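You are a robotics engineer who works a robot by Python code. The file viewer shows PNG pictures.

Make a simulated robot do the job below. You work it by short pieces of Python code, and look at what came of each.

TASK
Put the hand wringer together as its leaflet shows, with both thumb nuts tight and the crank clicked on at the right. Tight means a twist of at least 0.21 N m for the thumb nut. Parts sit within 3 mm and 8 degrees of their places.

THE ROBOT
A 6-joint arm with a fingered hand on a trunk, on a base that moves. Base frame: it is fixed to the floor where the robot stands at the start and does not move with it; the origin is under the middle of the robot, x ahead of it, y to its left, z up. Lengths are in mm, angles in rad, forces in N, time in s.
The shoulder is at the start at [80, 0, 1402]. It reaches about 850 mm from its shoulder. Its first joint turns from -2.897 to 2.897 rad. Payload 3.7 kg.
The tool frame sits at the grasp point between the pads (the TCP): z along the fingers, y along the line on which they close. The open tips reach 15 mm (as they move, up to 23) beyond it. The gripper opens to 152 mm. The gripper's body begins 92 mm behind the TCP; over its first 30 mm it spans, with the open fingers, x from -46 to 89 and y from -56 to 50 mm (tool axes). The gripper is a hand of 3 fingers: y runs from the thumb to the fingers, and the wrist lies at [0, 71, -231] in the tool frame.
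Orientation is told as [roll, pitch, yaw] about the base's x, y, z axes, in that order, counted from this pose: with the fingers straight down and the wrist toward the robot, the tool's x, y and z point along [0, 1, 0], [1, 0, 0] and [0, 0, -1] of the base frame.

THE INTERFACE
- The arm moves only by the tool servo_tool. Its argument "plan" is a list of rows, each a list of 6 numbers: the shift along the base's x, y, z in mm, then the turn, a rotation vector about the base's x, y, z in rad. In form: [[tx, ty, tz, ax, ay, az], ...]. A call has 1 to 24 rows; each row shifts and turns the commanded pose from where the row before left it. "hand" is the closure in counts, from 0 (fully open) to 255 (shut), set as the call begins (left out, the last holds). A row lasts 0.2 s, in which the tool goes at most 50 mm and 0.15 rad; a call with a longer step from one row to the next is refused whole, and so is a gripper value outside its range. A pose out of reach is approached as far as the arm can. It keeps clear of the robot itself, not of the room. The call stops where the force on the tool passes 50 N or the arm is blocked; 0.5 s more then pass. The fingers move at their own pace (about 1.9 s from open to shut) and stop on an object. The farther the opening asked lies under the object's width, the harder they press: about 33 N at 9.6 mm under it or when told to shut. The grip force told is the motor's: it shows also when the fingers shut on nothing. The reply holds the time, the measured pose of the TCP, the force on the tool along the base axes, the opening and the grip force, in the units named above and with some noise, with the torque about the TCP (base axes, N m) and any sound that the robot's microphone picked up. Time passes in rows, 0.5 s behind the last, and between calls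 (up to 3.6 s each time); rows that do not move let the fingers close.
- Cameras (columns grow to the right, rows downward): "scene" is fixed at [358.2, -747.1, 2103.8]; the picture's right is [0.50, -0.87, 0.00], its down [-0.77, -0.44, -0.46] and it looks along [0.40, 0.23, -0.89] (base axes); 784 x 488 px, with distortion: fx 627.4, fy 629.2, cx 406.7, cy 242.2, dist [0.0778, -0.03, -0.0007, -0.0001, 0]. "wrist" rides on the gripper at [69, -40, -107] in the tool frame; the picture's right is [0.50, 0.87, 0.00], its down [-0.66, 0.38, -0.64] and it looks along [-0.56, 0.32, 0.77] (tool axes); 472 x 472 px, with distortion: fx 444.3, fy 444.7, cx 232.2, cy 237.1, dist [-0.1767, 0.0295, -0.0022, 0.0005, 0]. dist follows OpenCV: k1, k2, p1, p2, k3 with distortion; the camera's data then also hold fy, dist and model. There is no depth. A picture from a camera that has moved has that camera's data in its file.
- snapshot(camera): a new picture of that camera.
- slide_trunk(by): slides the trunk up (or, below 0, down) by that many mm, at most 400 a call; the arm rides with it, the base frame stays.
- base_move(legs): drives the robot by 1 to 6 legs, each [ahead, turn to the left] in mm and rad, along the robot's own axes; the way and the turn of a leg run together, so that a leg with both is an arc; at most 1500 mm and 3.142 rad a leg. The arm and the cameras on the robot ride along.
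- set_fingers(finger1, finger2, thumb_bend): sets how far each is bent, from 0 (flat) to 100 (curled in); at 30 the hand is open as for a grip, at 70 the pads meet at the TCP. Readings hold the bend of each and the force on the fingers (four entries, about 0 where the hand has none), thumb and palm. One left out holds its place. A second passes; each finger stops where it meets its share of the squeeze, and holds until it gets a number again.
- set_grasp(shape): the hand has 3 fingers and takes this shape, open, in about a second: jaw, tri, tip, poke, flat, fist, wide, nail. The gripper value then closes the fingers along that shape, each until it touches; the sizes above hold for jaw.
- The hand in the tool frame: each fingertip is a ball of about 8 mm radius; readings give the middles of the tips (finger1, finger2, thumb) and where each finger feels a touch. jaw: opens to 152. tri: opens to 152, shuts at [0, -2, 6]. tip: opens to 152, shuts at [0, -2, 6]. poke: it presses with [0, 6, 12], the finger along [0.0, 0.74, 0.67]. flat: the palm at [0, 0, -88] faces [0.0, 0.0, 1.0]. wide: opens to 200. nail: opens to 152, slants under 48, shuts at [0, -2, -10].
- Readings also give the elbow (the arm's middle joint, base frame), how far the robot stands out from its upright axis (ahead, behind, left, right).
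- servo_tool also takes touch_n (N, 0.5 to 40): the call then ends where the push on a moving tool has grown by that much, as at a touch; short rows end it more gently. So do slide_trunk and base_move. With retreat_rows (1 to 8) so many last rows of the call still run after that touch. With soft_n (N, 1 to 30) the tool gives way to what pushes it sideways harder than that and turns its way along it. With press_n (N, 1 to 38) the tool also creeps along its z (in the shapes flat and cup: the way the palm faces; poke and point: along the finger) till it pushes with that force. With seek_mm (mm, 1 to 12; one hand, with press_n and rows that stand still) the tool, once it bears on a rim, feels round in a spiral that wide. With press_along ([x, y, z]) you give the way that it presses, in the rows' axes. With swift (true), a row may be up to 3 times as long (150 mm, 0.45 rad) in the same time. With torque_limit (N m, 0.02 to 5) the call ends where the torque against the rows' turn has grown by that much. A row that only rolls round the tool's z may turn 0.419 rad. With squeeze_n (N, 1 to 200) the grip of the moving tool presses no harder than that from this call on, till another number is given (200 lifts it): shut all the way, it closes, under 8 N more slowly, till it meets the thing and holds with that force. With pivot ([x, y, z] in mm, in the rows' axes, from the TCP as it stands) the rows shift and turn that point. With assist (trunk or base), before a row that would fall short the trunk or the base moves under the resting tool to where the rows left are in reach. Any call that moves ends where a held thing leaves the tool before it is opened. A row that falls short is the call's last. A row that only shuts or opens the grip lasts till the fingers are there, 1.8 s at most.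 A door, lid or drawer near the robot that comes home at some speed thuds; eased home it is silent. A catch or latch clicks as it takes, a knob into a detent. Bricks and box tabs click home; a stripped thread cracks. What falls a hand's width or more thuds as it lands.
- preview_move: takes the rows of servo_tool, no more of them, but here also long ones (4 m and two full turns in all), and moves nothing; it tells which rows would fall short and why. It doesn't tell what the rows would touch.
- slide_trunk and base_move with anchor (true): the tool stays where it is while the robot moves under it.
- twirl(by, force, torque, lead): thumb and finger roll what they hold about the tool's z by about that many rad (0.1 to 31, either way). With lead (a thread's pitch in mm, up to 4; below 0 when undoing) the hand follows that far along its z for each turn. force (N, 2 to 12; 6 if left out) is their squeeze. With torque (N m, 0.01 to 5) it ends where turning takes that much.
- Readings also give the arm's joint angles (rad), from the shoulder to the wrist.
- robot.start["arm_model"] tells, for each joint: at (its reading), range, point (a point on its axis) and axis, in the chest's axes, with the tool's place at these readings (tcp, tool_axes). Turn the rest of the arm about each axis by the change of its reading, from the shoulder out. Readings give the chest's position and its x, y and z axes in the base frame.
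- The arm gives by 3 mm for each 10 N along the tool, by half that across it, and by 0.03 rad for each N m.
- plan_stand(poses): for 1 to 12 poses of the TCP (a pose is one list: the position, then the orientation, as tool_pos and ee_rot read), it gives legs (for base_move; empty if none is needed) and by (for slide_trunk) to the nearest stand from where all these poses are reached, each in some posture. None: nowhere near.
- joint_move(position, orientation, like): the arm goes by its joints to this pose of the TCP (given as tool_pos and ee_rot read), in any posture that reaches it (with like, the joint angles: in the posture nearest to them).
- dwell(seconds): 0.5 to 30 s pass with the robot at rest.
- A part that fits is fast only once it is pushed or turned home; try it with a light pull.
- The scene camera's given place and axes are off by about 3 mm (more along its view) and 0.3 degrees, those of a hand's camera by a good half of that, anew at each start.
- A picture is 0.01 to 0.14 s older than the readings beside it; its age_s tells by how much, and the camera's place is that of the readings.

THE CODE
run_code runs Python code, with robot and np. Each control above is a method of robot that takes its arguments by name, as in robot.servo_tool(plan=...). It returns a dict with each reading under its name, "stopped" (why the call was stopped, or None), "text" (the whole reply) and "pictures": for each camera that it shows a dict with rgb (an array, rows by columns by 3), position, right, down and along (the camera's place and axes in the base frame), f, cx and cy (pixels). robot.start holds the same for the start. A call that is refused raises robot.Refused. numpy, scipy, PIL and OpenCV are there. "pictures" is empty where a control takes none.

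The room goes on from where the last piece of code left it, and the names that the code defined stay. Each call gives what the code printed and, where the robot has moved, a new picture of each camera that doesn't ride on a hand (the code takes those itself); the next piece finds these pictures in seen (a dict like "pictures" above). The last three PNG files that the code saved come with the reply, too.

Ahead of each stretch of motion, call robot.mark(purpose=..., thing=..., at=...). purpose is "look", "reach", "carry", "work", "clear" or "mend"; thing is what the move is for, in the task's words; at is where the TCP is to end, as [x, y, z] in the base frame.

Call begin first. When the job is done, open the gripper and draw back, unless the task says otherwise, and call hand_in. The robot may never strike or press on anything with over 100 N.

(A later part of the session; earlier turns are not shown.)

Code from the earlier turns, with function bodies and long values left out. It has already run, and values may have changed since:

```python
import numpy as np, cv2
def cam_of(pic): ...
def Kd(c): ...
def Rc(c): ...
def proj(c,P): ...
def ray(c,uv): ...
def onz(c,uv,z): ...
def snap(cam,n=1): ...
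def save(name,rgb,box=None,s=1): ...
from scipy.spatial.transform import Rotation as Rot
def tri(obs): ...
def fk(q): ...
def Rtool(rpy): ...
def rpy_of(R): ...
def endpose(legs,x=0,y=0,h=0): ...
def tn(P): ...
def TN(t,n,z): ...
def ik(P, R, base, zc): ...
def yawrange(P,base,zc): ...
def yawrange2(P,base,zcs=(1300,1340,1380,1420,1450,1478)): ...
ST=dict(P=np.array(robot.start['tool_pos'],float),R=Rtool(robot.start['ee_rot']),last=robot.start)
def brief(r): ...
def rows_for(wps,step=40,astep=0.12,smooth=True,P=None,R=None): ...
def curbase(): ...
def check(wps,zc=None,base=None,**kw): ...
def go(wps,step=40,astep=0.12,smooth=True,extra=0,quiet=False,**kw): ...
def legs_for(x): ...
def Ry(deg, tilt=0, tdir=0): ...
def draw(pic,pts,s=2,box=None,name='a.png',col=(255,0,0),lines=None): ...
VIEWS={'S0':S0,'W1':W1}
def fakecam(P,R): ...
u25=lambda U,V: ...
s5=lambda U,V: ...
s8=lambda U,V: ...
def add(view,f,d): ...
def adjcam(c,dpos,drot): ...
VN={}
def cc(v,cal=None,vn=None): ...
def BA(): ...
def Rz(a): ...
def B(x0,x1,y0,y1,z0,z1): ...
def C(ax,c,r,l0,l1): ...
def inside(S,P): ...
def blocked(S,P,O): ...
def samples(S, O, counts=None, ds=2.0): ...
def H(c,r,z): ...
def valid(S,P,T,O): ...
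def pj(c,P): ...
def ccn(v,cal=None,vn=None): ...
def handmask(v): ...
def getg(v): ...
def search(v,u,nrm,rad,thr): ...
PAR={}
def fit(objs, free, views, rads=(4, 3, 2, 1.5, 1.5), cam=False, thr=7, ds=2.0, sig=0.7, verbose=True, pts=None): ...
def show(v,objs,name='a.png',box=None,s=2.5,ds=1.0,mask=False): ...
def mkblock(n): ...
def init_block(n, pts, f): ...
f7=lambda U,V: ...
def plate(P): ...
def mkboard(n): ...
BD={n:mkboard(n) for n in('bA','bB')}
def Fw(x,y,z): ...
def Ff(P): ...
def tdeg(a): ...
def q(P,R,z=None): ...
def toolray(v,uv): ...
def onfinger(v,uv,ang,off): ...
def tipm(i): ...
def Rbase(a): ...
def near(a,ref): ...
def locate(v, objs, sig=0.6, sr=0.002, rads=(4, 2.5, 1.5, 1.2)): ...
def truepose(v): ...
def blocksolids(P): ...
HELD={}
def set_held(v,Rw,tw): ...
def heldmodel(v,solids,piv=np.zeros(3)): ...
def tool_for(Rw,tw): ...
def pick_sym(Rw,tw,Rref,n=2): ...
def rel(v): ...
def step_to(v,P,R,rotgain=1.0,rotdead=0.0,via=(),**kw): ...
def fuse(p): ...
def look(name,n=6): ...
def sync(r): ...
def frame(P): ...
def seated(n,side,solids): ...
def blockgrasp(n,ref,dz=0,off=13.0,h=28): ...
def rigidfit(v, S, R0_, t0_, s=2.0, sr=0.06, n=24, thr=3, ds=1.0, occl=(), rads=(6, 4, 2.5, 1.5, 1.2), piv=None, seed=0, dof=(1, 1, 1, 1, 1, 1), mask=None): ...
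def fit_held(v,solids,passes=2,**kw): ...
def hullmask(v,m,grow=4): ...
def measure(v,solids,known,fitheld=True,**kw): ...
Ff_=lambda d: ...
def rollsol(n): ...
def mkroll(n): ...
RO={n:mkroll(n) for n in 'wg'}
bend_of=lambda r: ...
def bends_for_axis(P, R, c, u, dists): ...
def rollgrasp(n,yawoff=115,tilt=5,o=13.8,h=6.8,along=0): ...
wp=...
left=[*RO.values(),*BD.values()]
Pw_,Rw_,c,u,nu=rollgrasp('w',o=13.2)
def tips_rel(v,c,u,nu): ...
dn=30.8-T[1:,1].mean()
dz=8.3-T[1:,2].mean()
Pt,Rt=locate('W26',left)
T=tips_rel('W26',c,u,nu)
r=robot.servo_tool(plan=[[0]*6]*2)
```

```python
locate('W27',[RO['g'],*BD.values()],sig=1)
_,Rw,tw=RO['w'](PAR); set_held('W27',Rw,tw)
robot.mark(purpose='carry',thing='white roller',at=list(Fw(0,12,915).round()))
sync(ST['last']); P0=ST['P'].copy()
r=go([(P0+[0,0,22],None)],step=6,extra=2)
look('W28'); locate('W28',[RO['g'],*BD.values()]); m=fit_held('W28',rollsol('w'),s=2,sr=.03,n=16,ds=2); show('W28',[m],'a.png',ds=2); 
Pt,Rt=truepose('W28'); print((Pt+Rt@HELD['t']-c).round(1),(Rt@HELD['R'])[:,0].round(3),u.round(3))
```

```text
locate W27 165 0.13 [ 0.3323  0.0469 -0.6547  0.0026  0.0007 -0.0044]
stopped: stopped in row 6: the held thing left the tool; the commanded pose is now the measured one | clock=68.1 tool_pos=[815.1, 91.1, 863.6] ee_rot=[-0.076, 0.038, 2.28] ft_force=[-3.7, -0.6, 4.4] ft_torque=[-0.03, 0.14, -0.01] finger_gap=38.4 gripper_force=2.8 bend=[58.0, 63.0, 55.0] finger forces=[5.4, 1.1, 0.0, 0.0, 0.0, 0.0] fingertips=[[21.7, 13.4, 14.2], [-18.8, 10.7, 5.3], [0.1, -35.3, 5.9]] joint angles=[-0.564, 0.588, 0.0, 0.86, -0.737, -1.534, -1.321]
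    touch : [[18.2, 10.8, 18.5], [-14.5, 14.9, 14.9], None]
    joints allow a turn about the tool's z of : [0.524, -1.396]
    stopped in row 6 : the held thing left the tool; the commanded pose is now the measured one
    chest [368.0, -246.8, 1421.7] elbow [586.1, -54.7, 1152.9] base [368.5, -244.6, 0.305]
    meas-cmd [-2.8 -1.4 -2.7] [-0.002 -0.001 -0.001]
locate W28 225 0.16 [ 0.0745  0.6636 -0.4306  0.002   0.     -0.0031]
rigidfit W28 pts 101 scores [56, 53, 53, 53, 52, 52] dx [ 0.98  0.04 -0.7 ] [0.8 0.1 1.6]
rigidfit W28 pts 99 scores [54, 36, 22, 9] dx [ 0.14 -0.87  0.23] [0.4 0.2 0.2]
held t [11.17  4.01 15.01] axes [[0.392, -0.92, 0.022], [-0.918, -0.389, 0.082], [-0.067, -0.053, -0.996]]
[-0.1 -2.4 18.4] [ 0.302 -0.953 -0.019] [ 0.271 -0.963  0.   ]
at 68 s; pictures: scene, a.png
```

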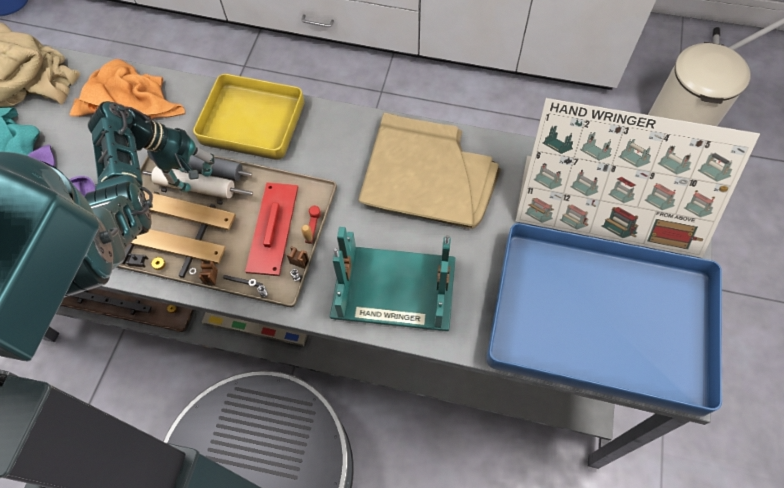

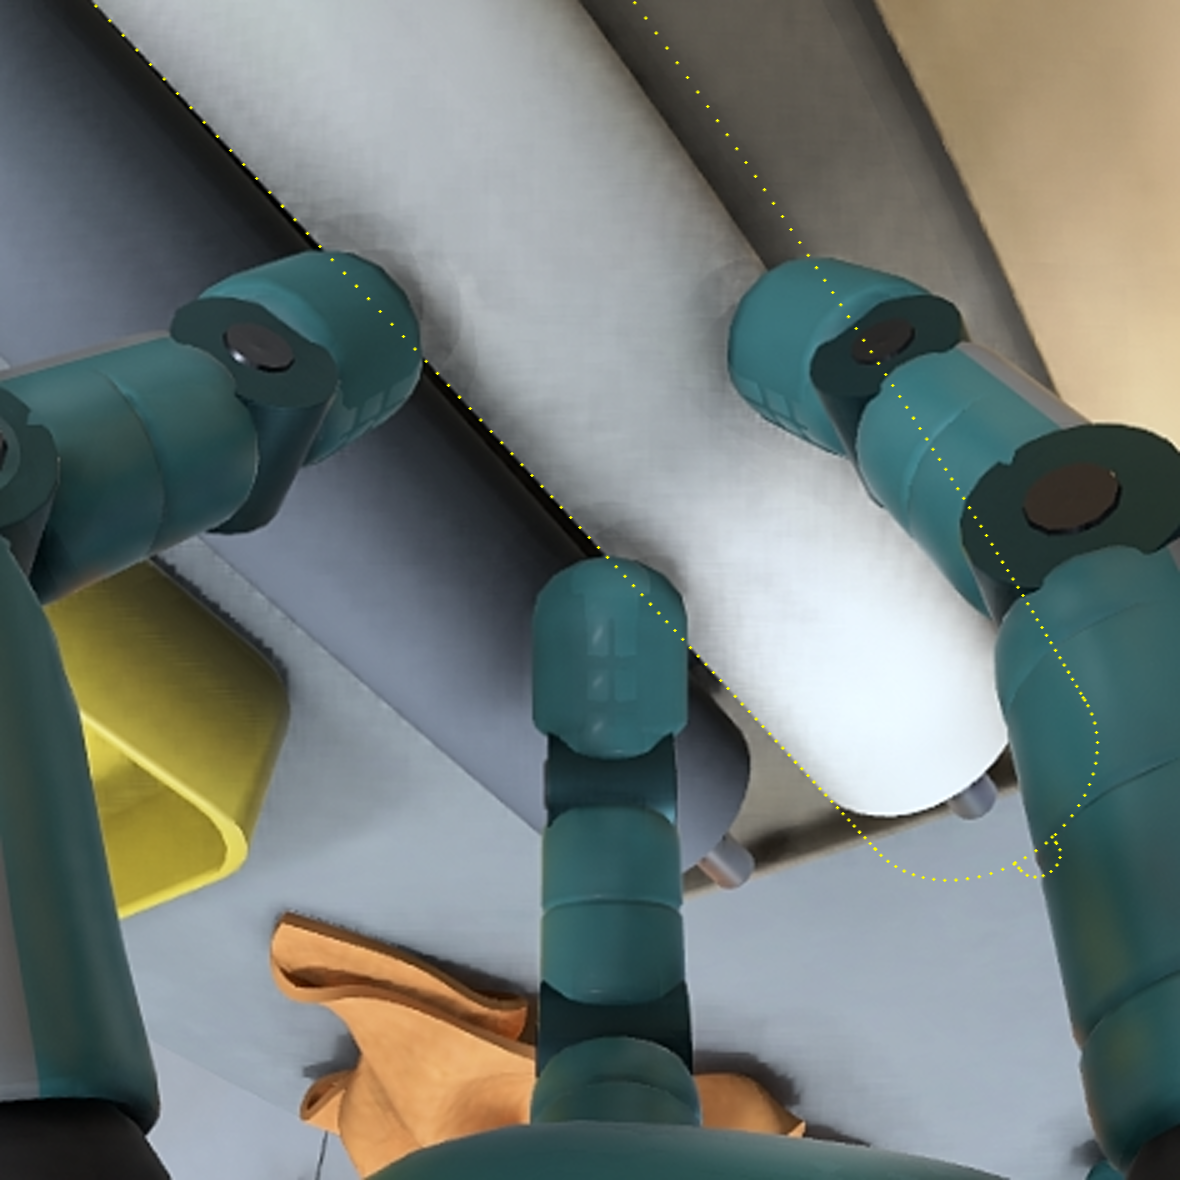

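```python
HELD.clear()
def rollgrasp2(n,tilt=4,o=-11.1,h=-3.0,along=3):
    return rollgrasp(n,180,tilt,o,h,along)
Pw_,Rw_,c,u,nu=rollgrasp2('w')
robot.mark(purpose='mend',thing='white roller',at=list(Pw_.round()))
sync(ST['last']); P0=ST['P'].copy(); b,zc=curbase()
wp=[(P0+[0,0,14],None),(Pw_+[0,0,52],Rw_)]; check(wp,astep=.14); print(q(Pw_,Rw_))
r=go(wp,astep=.14,step=20,hand=143,extra=1)
look('W29'); locate('W29',[RO['g'],*BD.values()]); show('W29',left,'a.png',ds=2)
S1=snap('scene',6); VIEWS['S1']=S1; show('S1',left,'b.png',box=(130,135,270,225),s=8,ds=3)
```

```text
10 rows: ['0.48/578/q7 -1.3', '0.44/569/q7 -1.4', '0.49/560/q7 -1.5', '0.55/550/q7 -1.6', '0.61/541/q7 -1.8', '0.67/532/q7 -1.9', '0.74/524/q7 -2.0', '0.80/516/q7 -2.2', '0.71/508/q7 -2.3', '0.55/502/q7 -2.5', '0.47/499/q7 -2.5']
m0.58 D533 q=[-0.5   0.29  0.    1.24 -0.47 -0.89 -2.43] elbow [ 283.  470. 1104.]
stopped: None | clock=70.7 tool_pos=[797.2, 85.6, 883.6] ee_rot=[-0.001, 0.075, -2.866] ft_force=[-0.5, 0.6, 0.9] ft_torque=[0.0, 0.01, -0.02] finger_gap=67.9 gripper_force=0.1 bend=[52.0, 53.0, 52.0] finger forces=[0.0, 0.0, 0.0, 0.0, 0.0, 0.0] fingertips=[[37.3, 20.9, 6.2], [-35.7, 20.7, 6.1], [0.2, -41.9, 6.6]] joint angles=[-0.506, 0.272, 0.0, 1.456, -0.419, -1.072, -2.525]
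    joints allow a turn about the tool's z of : [5.585, -0.349]
    chest [369.9, -246.9, 1420.2] elbow [532.9, -129.9, 1101.7] base [368.6, -244.6, 0.305]
    meas-cmd [ 0.9  2.4 -0.6] [ 0.002 -0.005  0.001]
locate W29 511 0.12 [ 1.0012  0.4653 -0.7453  0.0006  0.0006 -0.0013]
at 71 s; pictures: scene, a.png, b.png
```

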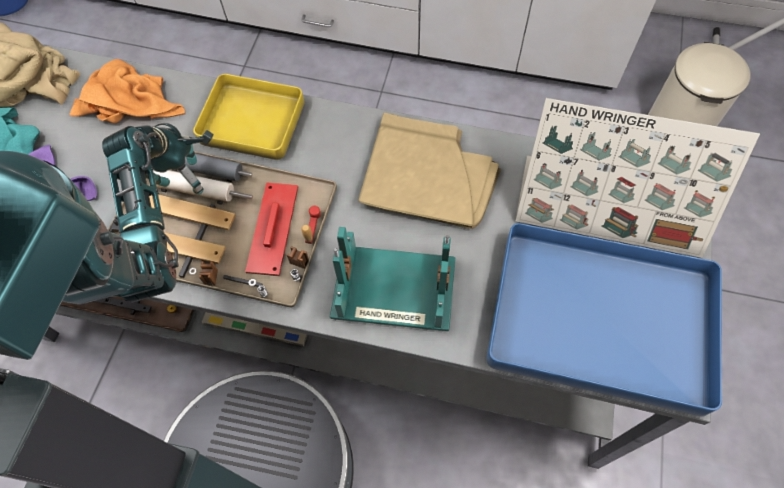

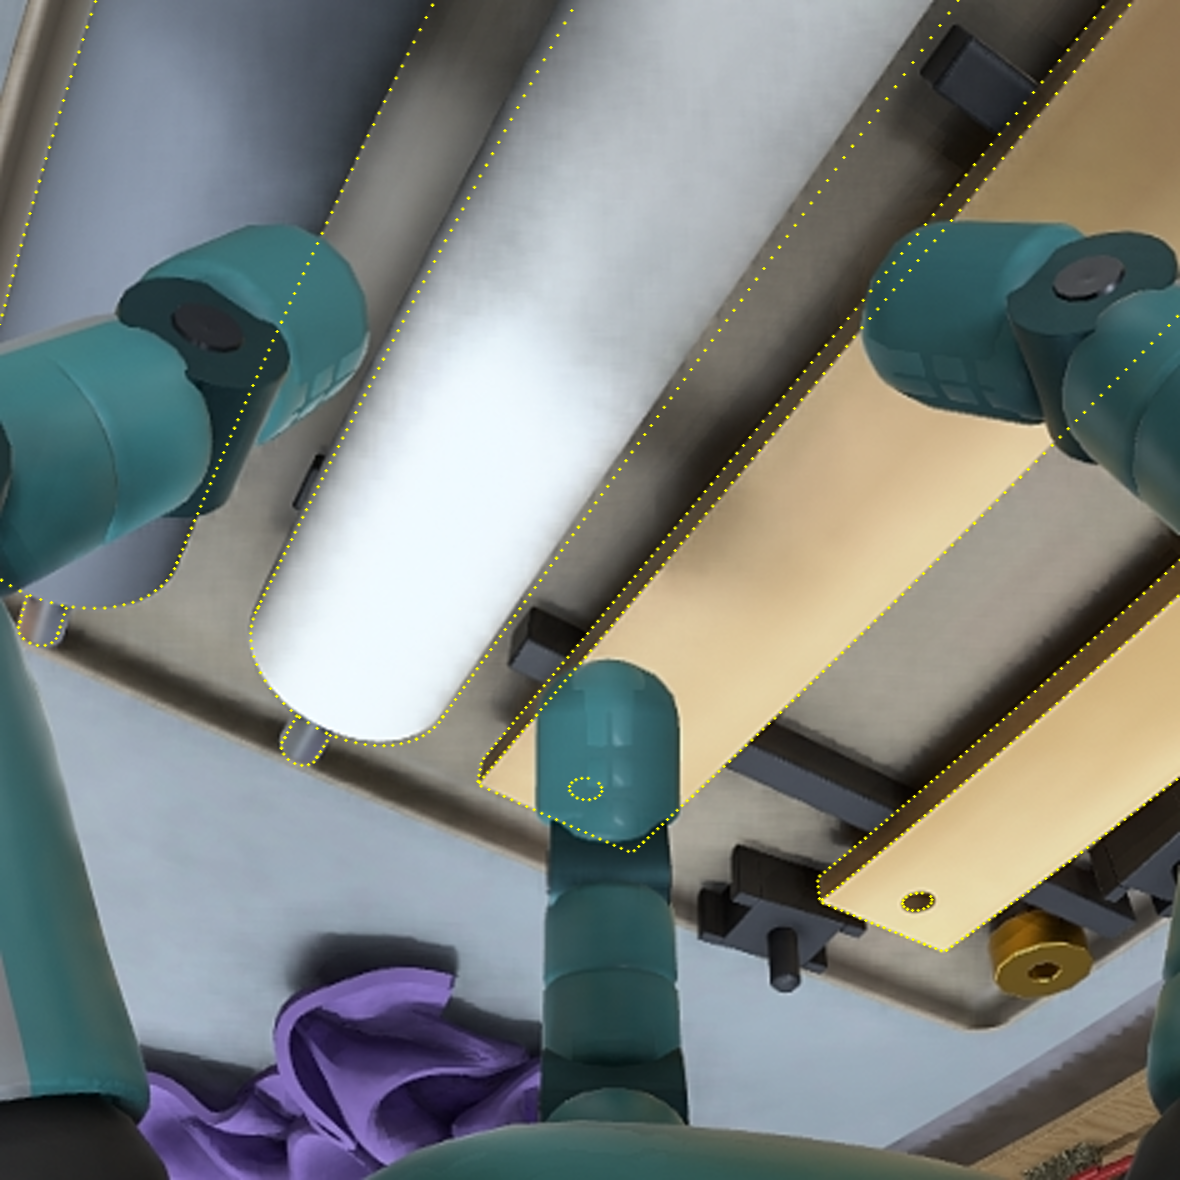

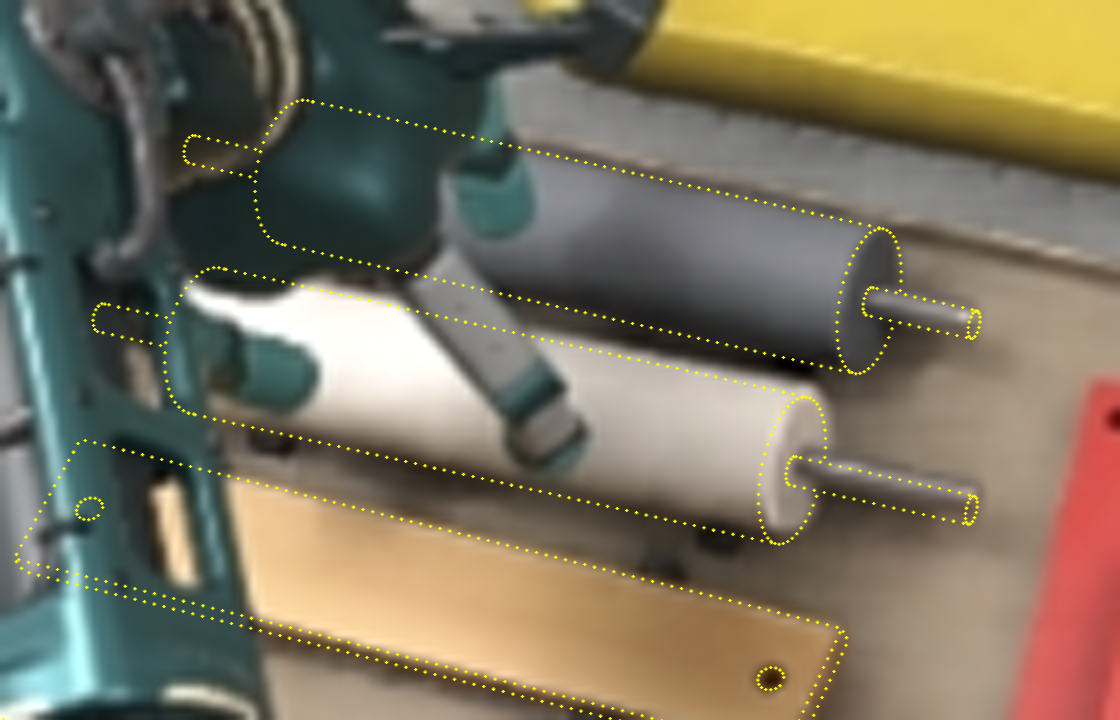

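```python
VIEWS['S1']['mask']=[[(130,135),(200,135),(205,195),(160,200),(160,225),(130,225)]]
fit([(m,None) for m in RO.values()],{'wrx':3,'wry':3,'wra':.03,'grx':1,'gry':1,'gra':.01},['S1','W29'],rads=(8,5,3,2,1.5))
show('W29',left,'a.png',ds=2,s=2)
Pw_,Rw_,c,u,nu=rollgrasp2('w')
cg=np.array([PAR['grx'],PAR['gry'],PAR['zr']]); ug=Rz(PAR['gra'])@[1,0,0]; ng=Rz(PAR['gra'])@[0,1,0]
for s in(-35,0,35): print(s,'gap to grey',((cg-(c+u*s))@ng-44).round(1),'gap to board',(((c+u*s)-[PAR['bAx'],PAR['bAy'],0])@(Rz(PAR['bAa'])@[0,1,0])-43).round(1))
T=tips_rel('W29',c,u,nu)
```

```text
n 417 median|r| 0.25 wrx=808.7(0.0) wry=88.9(0.1) wra=-1.2834(0.0006) grx=866.4(0.1) gry=104.4(0.4) gra=-1.2976(0.0022)
-35 gap to grey 16.3 gap to board 20.9
0 gap to grey 15.8 gap to board 22.2
35 gap to grey 15.3 gap to board 23.6
tips along,normal,z [[38.1, -31.0, 46.2], [-34.9, -29.8, 46.4], [1.9, 32.2, 50.4]]
at 71 s; pictures: a.png
```

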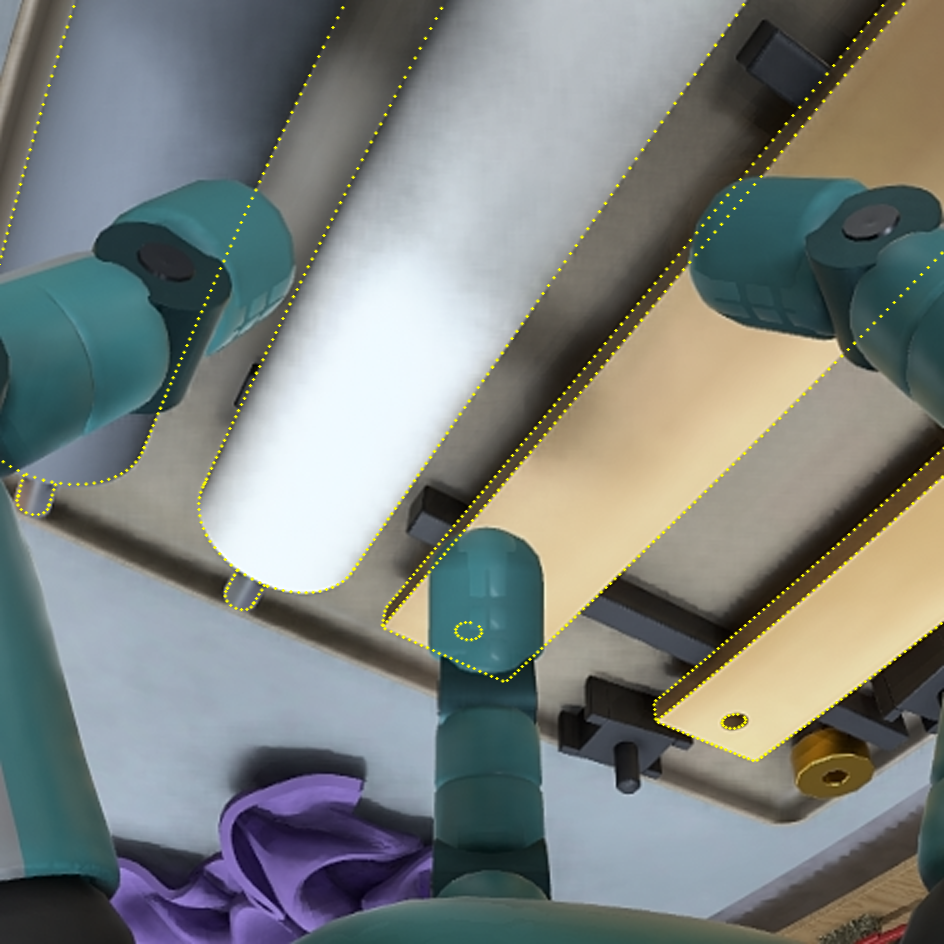

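```python
Pt,Rt=truepose('W29'); ST['P'],ST['R']=Pt,Rt
Rn=Rz(0.013)@Rt
Pn=Pt+nu*(29.9-T[2,1])*.9+u*1.5
r=go([(Pn+[0,0,-12],Rn),(Pn+[0,0,-32],Rn)],step=14,extra=1)
look('W30'); Pt,Rt=locate('W30',left); T=tips_rel('W30',c,u,nu)
ST['P'],ST['R']=Pt,Rt; dn=(29.8-T[2,1])*.8; dz=-0.5-T[2,2]
r=go([(Pt+nu*dn+[0,0,-4],None),(Pt+nu*dn+[0,0,dz],None)],step=4,smooth=False,touch_n=6,extra=1)
look('W31'); Pt,Rt=locate('W31',[*BD.values(),RO['g']]); T=tips_rel('W31',c,u,nu); show('W31',left,'a.png',ds=2)
```

```text
stopped: None | clock=71.8 tool_pos=[796.1, 82.1, 849.1] ee_rot=[-0.002, 0.074, -2.859] ft_force=[0.8, -0.7, -0.3] ft_torque=[0.0, 0.02, 0.0] finger_gap=67.9 gripper_force=0.1 bend=[52.0, 53.0, 52.0] finger forces=[0.0, 0.0, 0.0, 0.1, 0.0, 0.0] fingertips=[[37.3, 20.9, 6.2], [-35.7, 20.7, 6.1], [0.2, -41.9, 6.6]] joint angles=[-0.504, 0.265, 0.0, 1.34, -0.443, -0.956, -2.475]
    joints allow a turn about the tool's z of : [1.92, -0.349]
    chest [369.9, -246.9, 1420.2] elbow [530.2, -133.4, 1100.3] base [368.6, -244.6, 0.305]
    meas-cmd [-1.7 -0.8 -1.8] [ 0.    -0.001 -0.004]
locate W30 635 0.13 [ 0.4912  1.3658  0.8355  0.0001  0.0014 -0.0016]
tips along,normal,z [[39.8, -33.3, 13.5], [-33.2, -32.6, 13.8], [3.1, 29.6, 17.7]]
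stopped: None | clock=73.3 tool_pos=[796.2, 81.2, 830.3] ee_rot=[-0.002, 0.074, -2.859] ft_force=[-0.9, 1.2, -0.3] ft_torque=[-0.02, 0.0, 0.01] finger_gap=67.9 gripper_force=0.1 bend=[52.0, 53.0, 52.0] finger forces=[0.0, 0.1, 0.0, 0.1, 0.0, 0.1] fingertips=[[37.3, 20.9, 6.2], [-35.7, 20.7, 6.1], [0.2, -41.9, 6.6]] joint angles=[-0.503, 0.272, 0.0, 1.262, -0.468, -0.892, -2.438]
    joints allow a turn about the tool's z of : [1.571, -0.349]
    chest [369.8, -247.0, 1420.2] elbow [533.8, -129.6, 1099.9] base [368.6, -244.6, 0.305]
    meas-cmd [-1.3 -1.6 -1.7] [ 0.    -0.002  0.001]
locate W31 350 0.13 [ 0.653   0.5577  1.4273  0.0002  0.0008 -0.0038]
tips along,normal,z [[41.5, -33.0, -4.2], [-31.5, -32.2, -3.9], [4.9, 30.0, 0.1]]
at 73 s; pictures: scene, a.png
```

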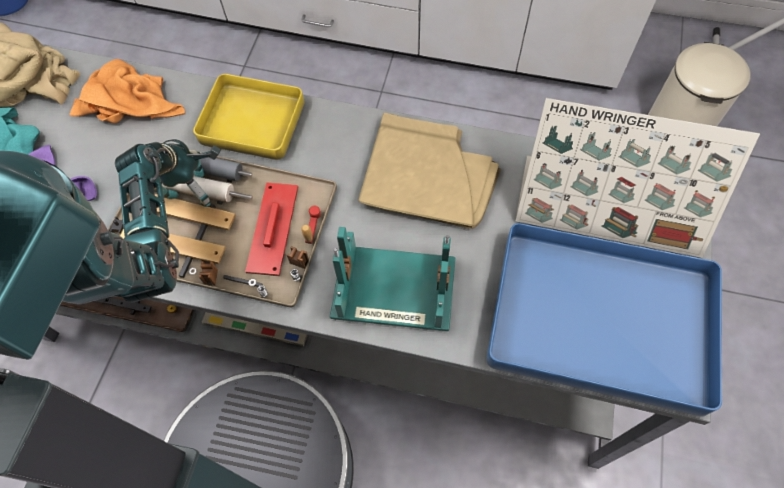

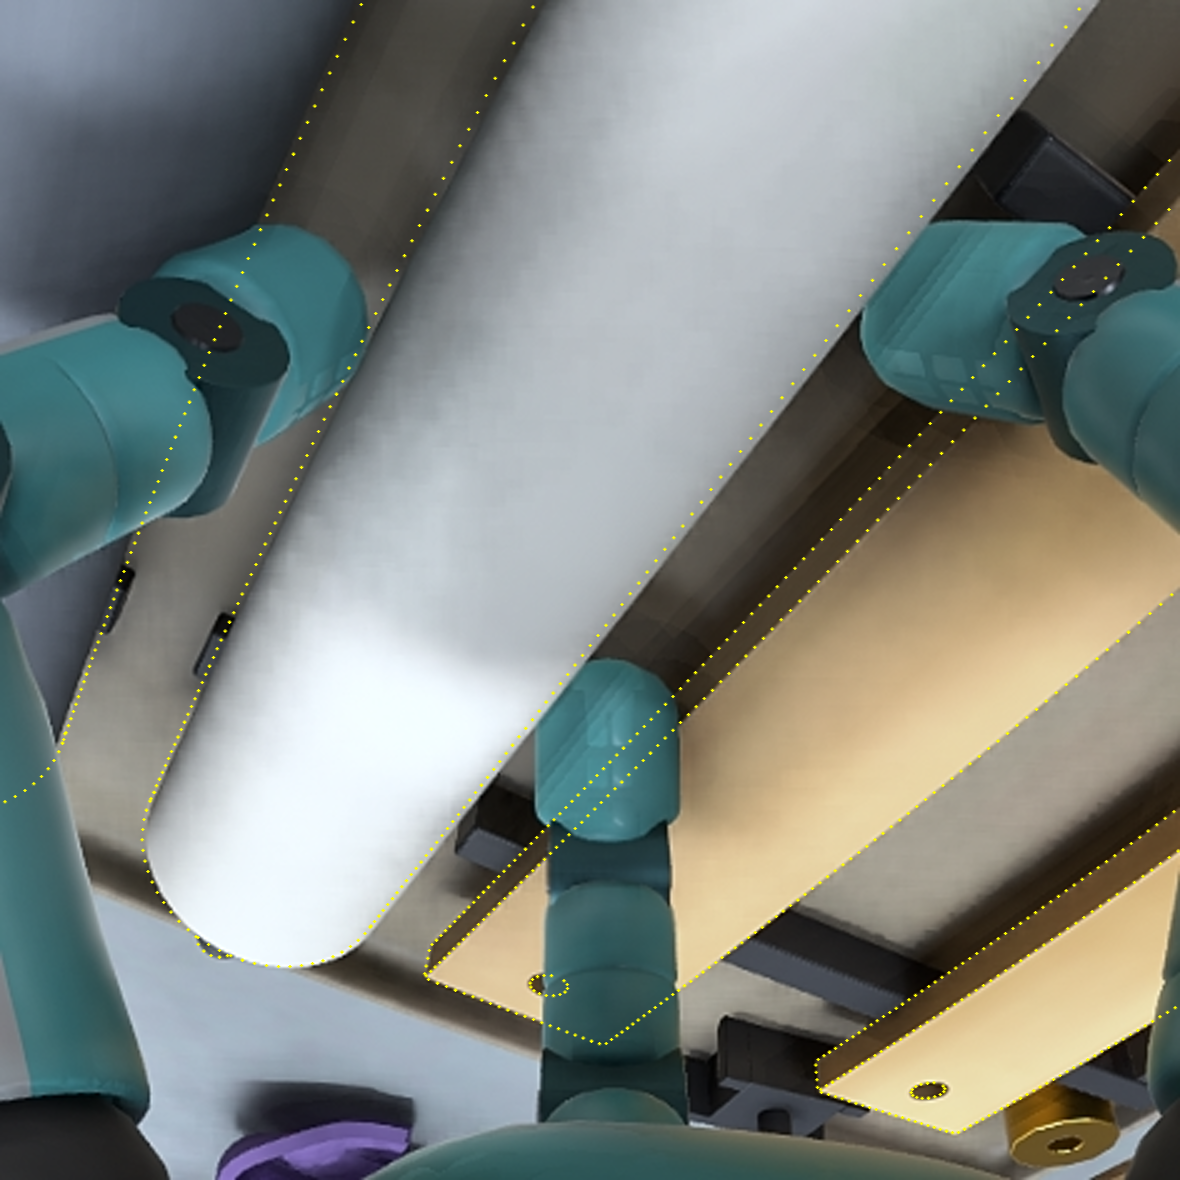

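```python
r=robot.servo_tool(plan=[[0]*6]*4,hand=255); brief(r); ST['last']=r
look('W32'); locate('W32',[*BD.values(),RO['g']]); _,Rw,tw=RO['w'](PAR); set_held('W32',Rw,tw)
if r['gripper_force']>9:
    robot.mark(purpose='carry',thing='white roller',at=list(Fw(0,-11,905).round()))
    sync(r); P0=ST['P'].copy()
    r=go([(P0+[0,0,20],None)],step=6,extra=2)
    look('W33'); locate('W33',[RO['g'],*BD.values()]); m=fit_held('W33',rollsol('w'),s=2,sr=.03,n=16,ds=2); show('W33',[m],'a.png',ds=2); 
    Pt,Rt=truepose('W33'); print((Pt+Rt@HELD['t']-c).round(1),(Rt@HELD['R'])[:,0].round(3),u.round(3))
```

```text
stopped: None | clock=75.0 tool_pos=[794.2, 82.1, 831.5] ee_rot=[-0.003, 0.072, -2.859] ft_force=[-1.7, 0.4, 0.5] ft_torque=[0.04, 0.04, 0.04] finger_gap=54.3 gripper_force=0.0 bend=[57.0, 58.0, 52.0] finger forces=[0.0, 2.9, 0.1, 0.0, 1.2, 0.0] fingertips=[[29.3, 16.6, 7.0], [-26.2, 15.4, 8.1], [-0.9, -42.9, 6.7]] joint angles=[-0.503, 0.271, 0.0, 1.264, -0.464, -0.892, -2.44]
    mean force : [-0.1, 0.19, 0.14]
    touch : [None, [-25.9, 8.2, 7.7], [0.1, -34.4, 6.4]]
    joints allow a turn about the tool's z of : [1.571, -0.349]
    chest [369.7, -245.8, 1420.9] elbow [531.4, -130.8, 1101.5] base [368.6, -244.6, 0.305]
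locate W32 330 0.14 [ 1.553   0.028   0.6472 -0.0008 -0.0006 -0.0031]
at 75 s; pictures: scene
```

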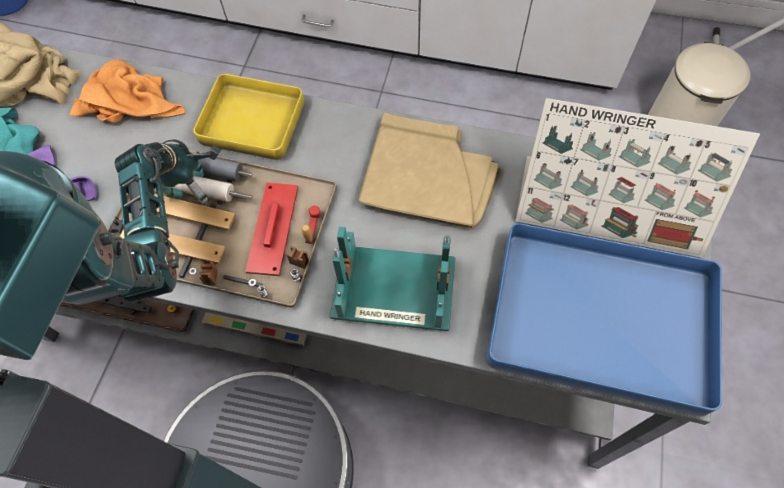

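```python
r=robot.servo_tool(plan=[[0]*6]*3); brief(r); ST['last']=r
look('W32'); locate('W32',[*BD.values(),RO['g']]); _,Rw,tw=RO['w'](PAR); set_held('W32',Rw,tw); show('W32',left,'a.png',ds=2)
```

```text
stopped: None | clock=76.1 tool_pos=[793.6, 81.9, 832.3] ee_rot=[-0.003, 0.071, -2.856] ft_force=[-5.0, 1.2, 1.7] ft_torque=[0.04, 0.06, 0.06] finger_gap=50.6 gripper_force=0.1 bend=[57.0, 60.0, 52.0] finger forces=[0.0, 6.3, 0.0, 0.0, 1.9, 0.0] fingertips=[[29.3, 16.6, 7.0], [-22.2, 13.8, 10.5], [-0.2, -43.4, 6.7]] joint angles=[-0.503, 0.271, 0.0, 1.267, -0.459, -0.894, -2.442]
    mean force : [-3.61, 0.84, 0.96]
    touch : [None, [-21.5, 6.4, 9.2], [-0.3, -37.2, 6.6]]
    joints allow a turn about the tool's z of : [1.571, -0.349]
    chest [368.7, -247.6, 1420.4] elbow [531.4, -130.8, 1101.5] base [368.5, -244.6, 0.305]
locate W32 343 0.15 [ 1.019   0.2626  0.8712 -0.0004 -0.0007 -0.0039]
at 76 s; pictures: scene, a.png
```

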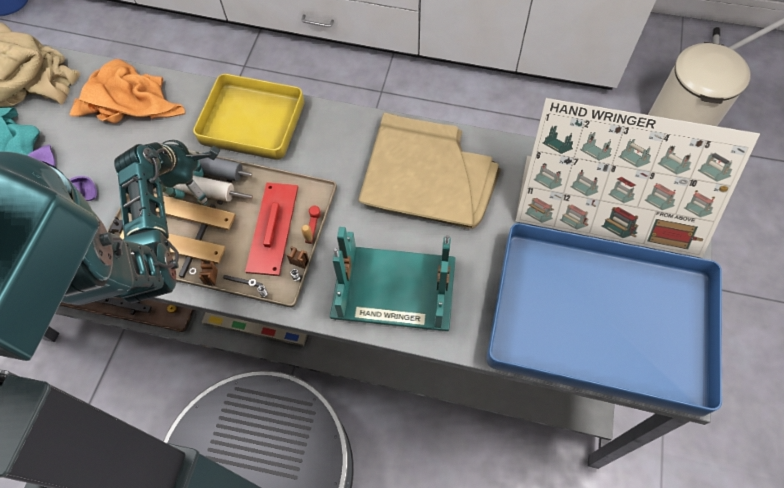

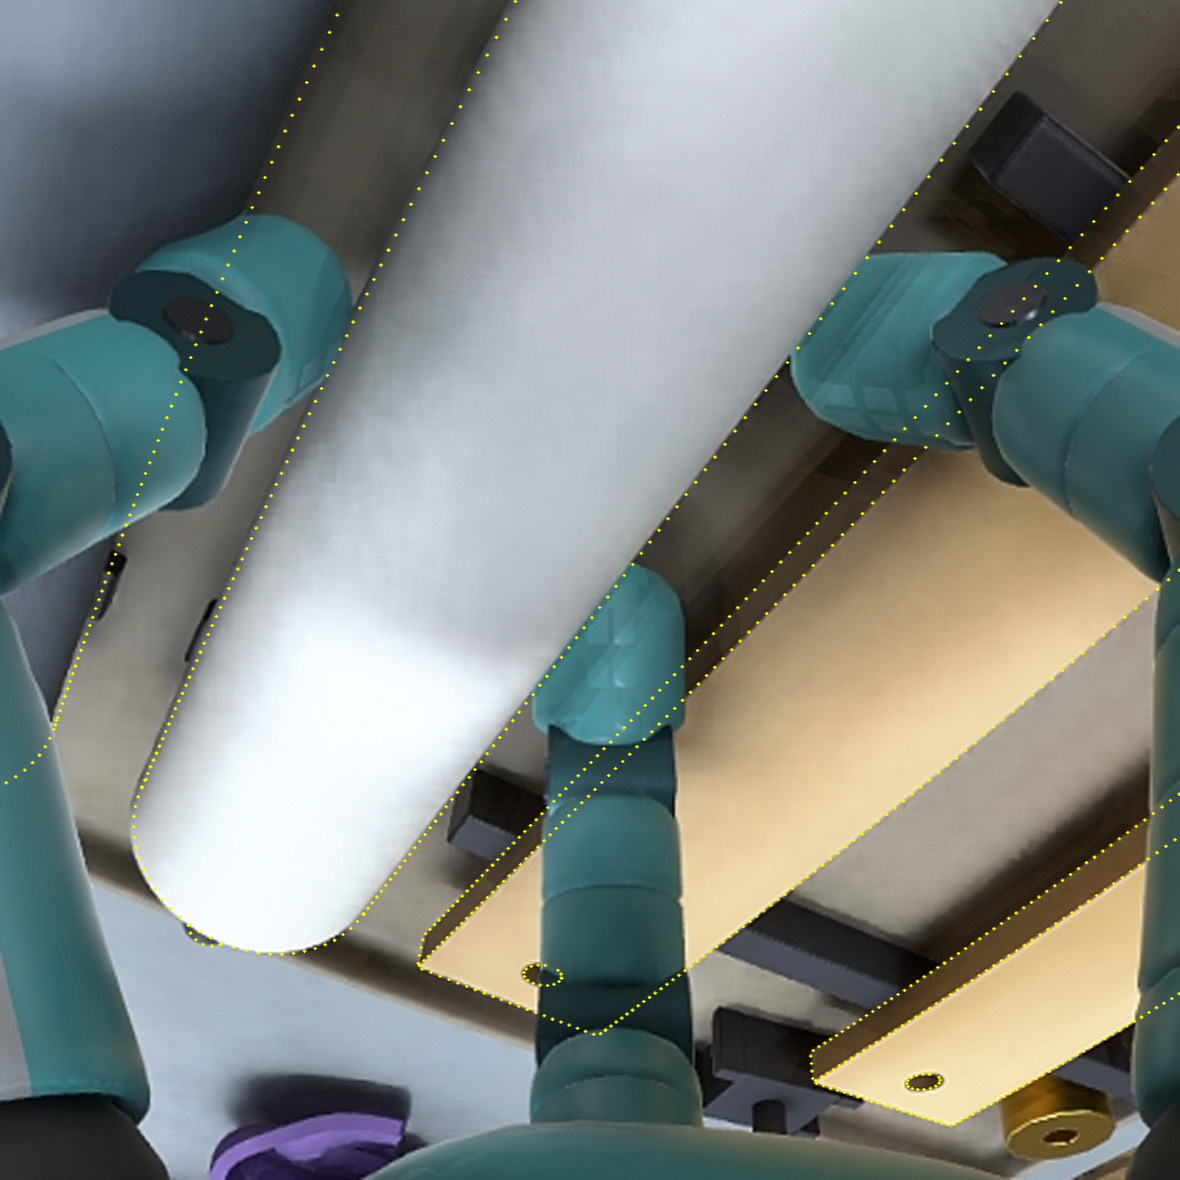

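```python
r=robot.set_fingers(finger1=60.5,finger2=60.5,thumb_bend=70); brief(r); ST['last']=r
look('W32'); locate('W32',[*BD.values(),RO['g']]); _,Rw,tw=RO['w'](PAR); set_held('W32',Rw,tw); show('W32',left,'a.png',ds=2)
```

```text
stopped: None | clock=77.2 tool_pos=[797.7, 81.7, 833.3] ee_rot=[-0.003, 0.075, -2.859] ft_force=[0.2, -0.4, 3.5] ft_torque=[-0.06, -0.01, -0.15] finger_gap=45.7 gripper_force=12.1 bend=[58.0, 57.0, 59.0] finger forces=[12.0, 0.2, 0.0, 0.0, 12.4, 0.0] fingertips=[[25.6, 14.4, 7.0], [-30.3, 17.4, 4.6], [0.9, -40.4, 10.2]] joint angles=[-0.503, 0.274, 0.0, 1.265, -0.466, -0.895, -2.44]
    mean force : [-0.96, 1.01, 2.14]
    touch : [[26.5, 9.9, 6.6], None, [0.2, -34.0, 10.0]]
    chest [369.4, -247.3, 1419.9] elbow [531.1, -130.8, 1103.8] base [368.6, -244.6, 0.305]
locate W32 325 0.14 [ 0.1964  0.1803  1.2518 -0.0009  0.0004 -0.0038]
at 77 s; pictures: scene, a.png
```

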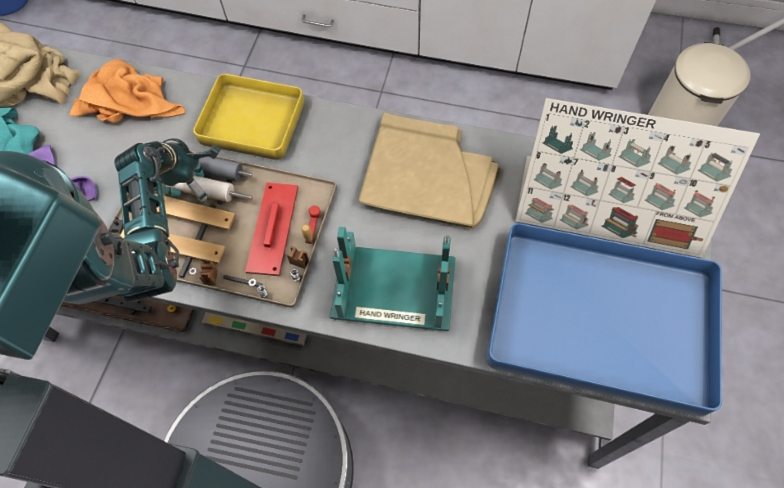

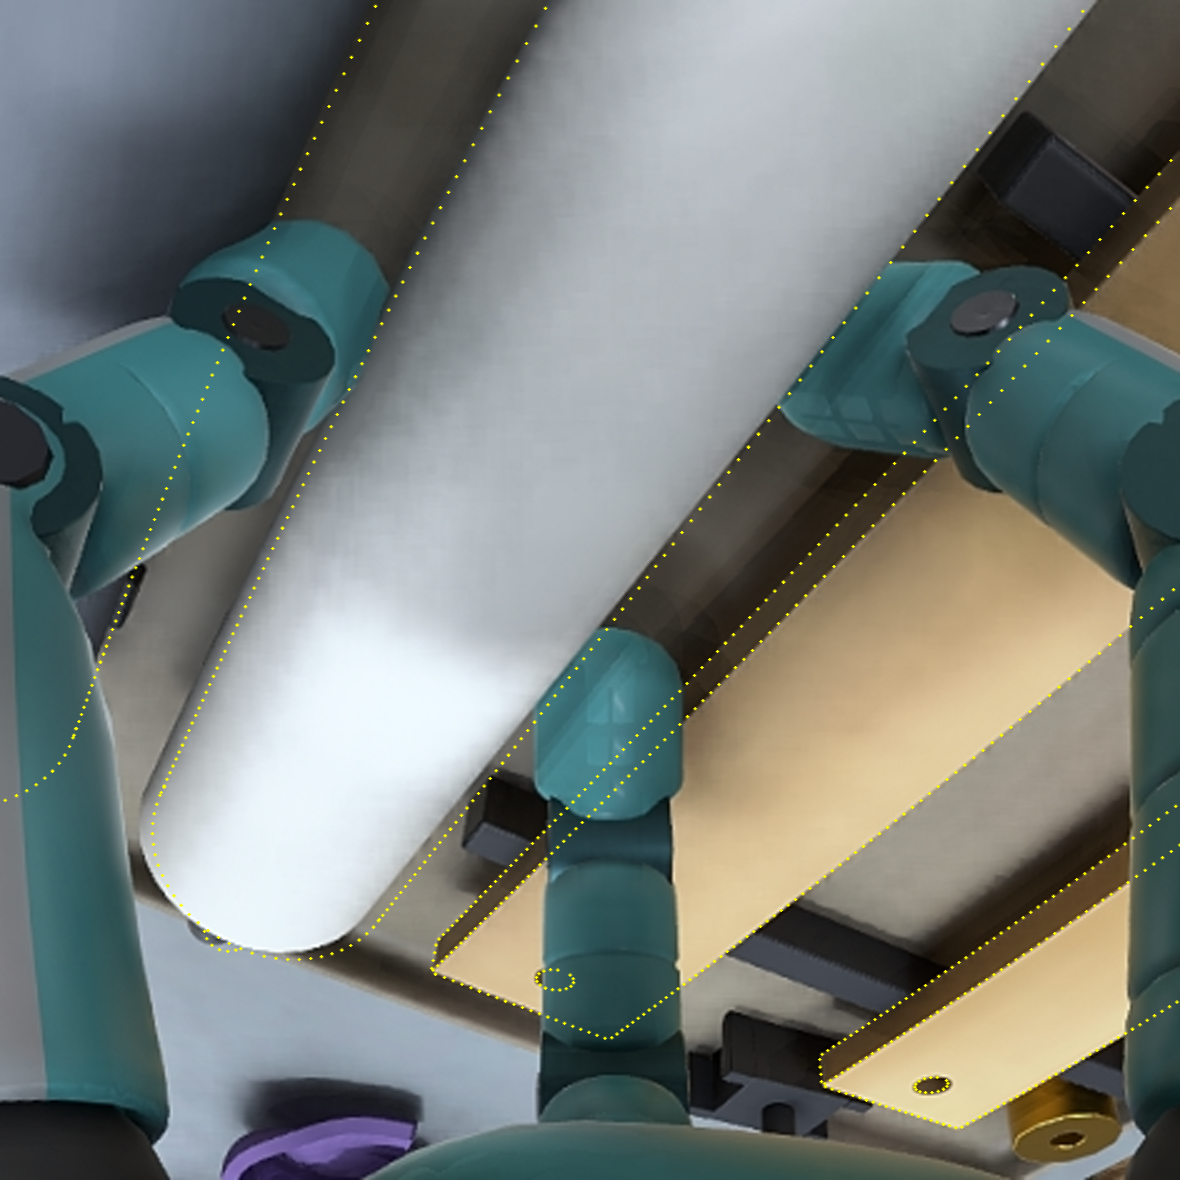

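```python
r=robot.set_fingers(finger2=62); brief(r); ST['last']=r
```

```text
stopped: None | clock=78.1 tool_pos=[796.4, 82.4, 834.7] ee_rot=[-0.006, 0.073, -2.854] ft_force=[-1.7, -1.1, 3.2] ft_torque=[0.13, -0.04, 0.03] finger_gap=45.4 gripper_force=15.9 bend=[59.0, 59.0, 58.0] finger forces=[8.6, 7.3, 0.0, 0.0, 14.6, 0.0] fingertips=[[24.9, 13.3, 6.4], [-24.7, 13.7, 8.7], [0.0, -41.7, 10.8]] joint angles=[-0.501, 0.272, 0.0, 1.269, -0.457, -0.894, -2.449]
    mean force : [-0.02, -0.05, 3.21]
    touch : [[24.6, 10.0, 7.3], [-24.0, 8.3, 9.4], [-0.8, -34.6, 10.1]]
    chest [369.1, -246.7, 1419.8] elbow [532.2, -133.6, 1102.0] base [368.5, -244.6, 0.305]
at 78 s; pictures: scene
```

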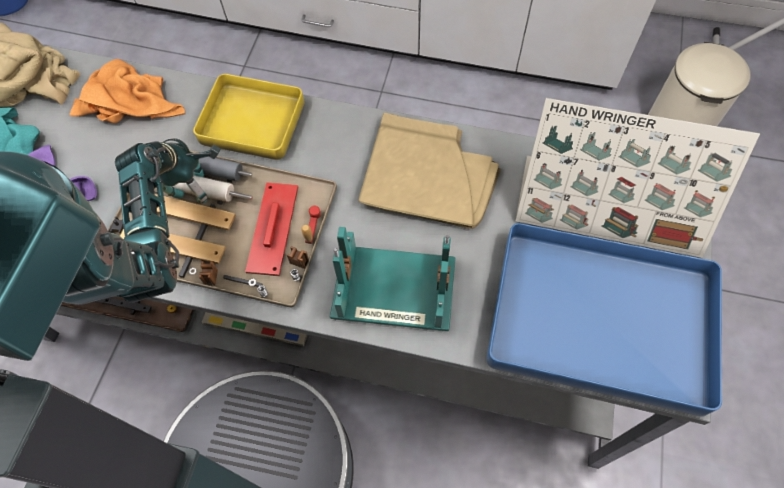

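```python
look('W32'); locate('W32',[*BD.values(),RO['g']]); _,Rw,tw=RO['w'](PAR); set_held('W32',Rw,tw)
robot.mark(purpose='carry',thing='white roller',at=list(Fw(0,-11,905).round()))
sync(ST['last']); P0=ST['P'].copy()
r=go([(P0+[0,0,26],None)],step=7,extra=2)
look('W33'); locate('W33',[RO['g'],*BD.values()]); m=fit_held('W33',rollsol('w'),s=2.5,sr=.03,n=16,ds=2); show('W33',[m],'a.png',ds=2); 
Pt,Rt=truepose('W33'); print((Pt+Rt@HELD['t']-c).round(1),(Rt@HELD['R'])[:,0].round(3),u.round(3))
```

```text
locate W32 320 0.16 [ 0.8345  0.1038  0.935  -0.0012 -0.0003 -0.004 ]
stopped: None | clock=79.7 tool_pos=[795.1, 81.3, 858.1] ee_rot=[0.0, 0.066, -2.854] ft_force=[-0.8, 0.2, -4.1] ft_torque=[-0.04, 0.06, 0.0] finger_gap=45.2 gripper_force=14.3 bend=[60.0, 59.0, 58.0] finger forces=[8.5, 6.1, 0.0, 0.0, 14.4, 0.0] fingertips=[[23.2, 14.7, 5.8], [-23.0, 12.7, 8.6], [0.0, -41.7, 10.8]] joint angles=[-0.501, 0.262, 0.0, 1.381, -0.424, -0.993, -2.506]
    mean force : [-0.01, -0.18, -4.38]
    touch : [[23.7, 7.5, 6.3], [-23.3, 7.3, 10.6], [0.0, -36.5, 11.1]]
    joints allow a turn about the tool's z of : [2.094, -0.349]
    chest [370.1, -245.6, 1421.0] elbow [530.3, -134.0, 1098.9] base [368.6, -244.6, 0.305]
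    meas-cmd [-2.3 -0.5 -2.6] [-0.008  0.005 -0.   ]
locate W33 358 0.12 [ 0.4771  0.0128  0.5322 -0.0008 -0.0008 -0.0028]
rigidfit W33 pts 115 scores [96, 96, 96, 89, 56, 44] dx [ 2.94 -0.57 -0.87] [-1.  -0.4 -1.1]
rigidfit W33 pts 104 scores [92, 43, 12, 7] dx [ 0.07 -0.18  0.06] [ 0.  0. -0.]
held t [ -2.2  -13.49   6.96] axes [[1.0, 0.013, -0.024], [0.015, -0.997, 0.07], [-0.023, -0.071, -0.997]]
[ 1.6 -1.8 24.4] [ 0.266 -0.964  0.023] [ 0.283 -0.959  0.   ]
at 80 s; pictures: scene, a.png
```

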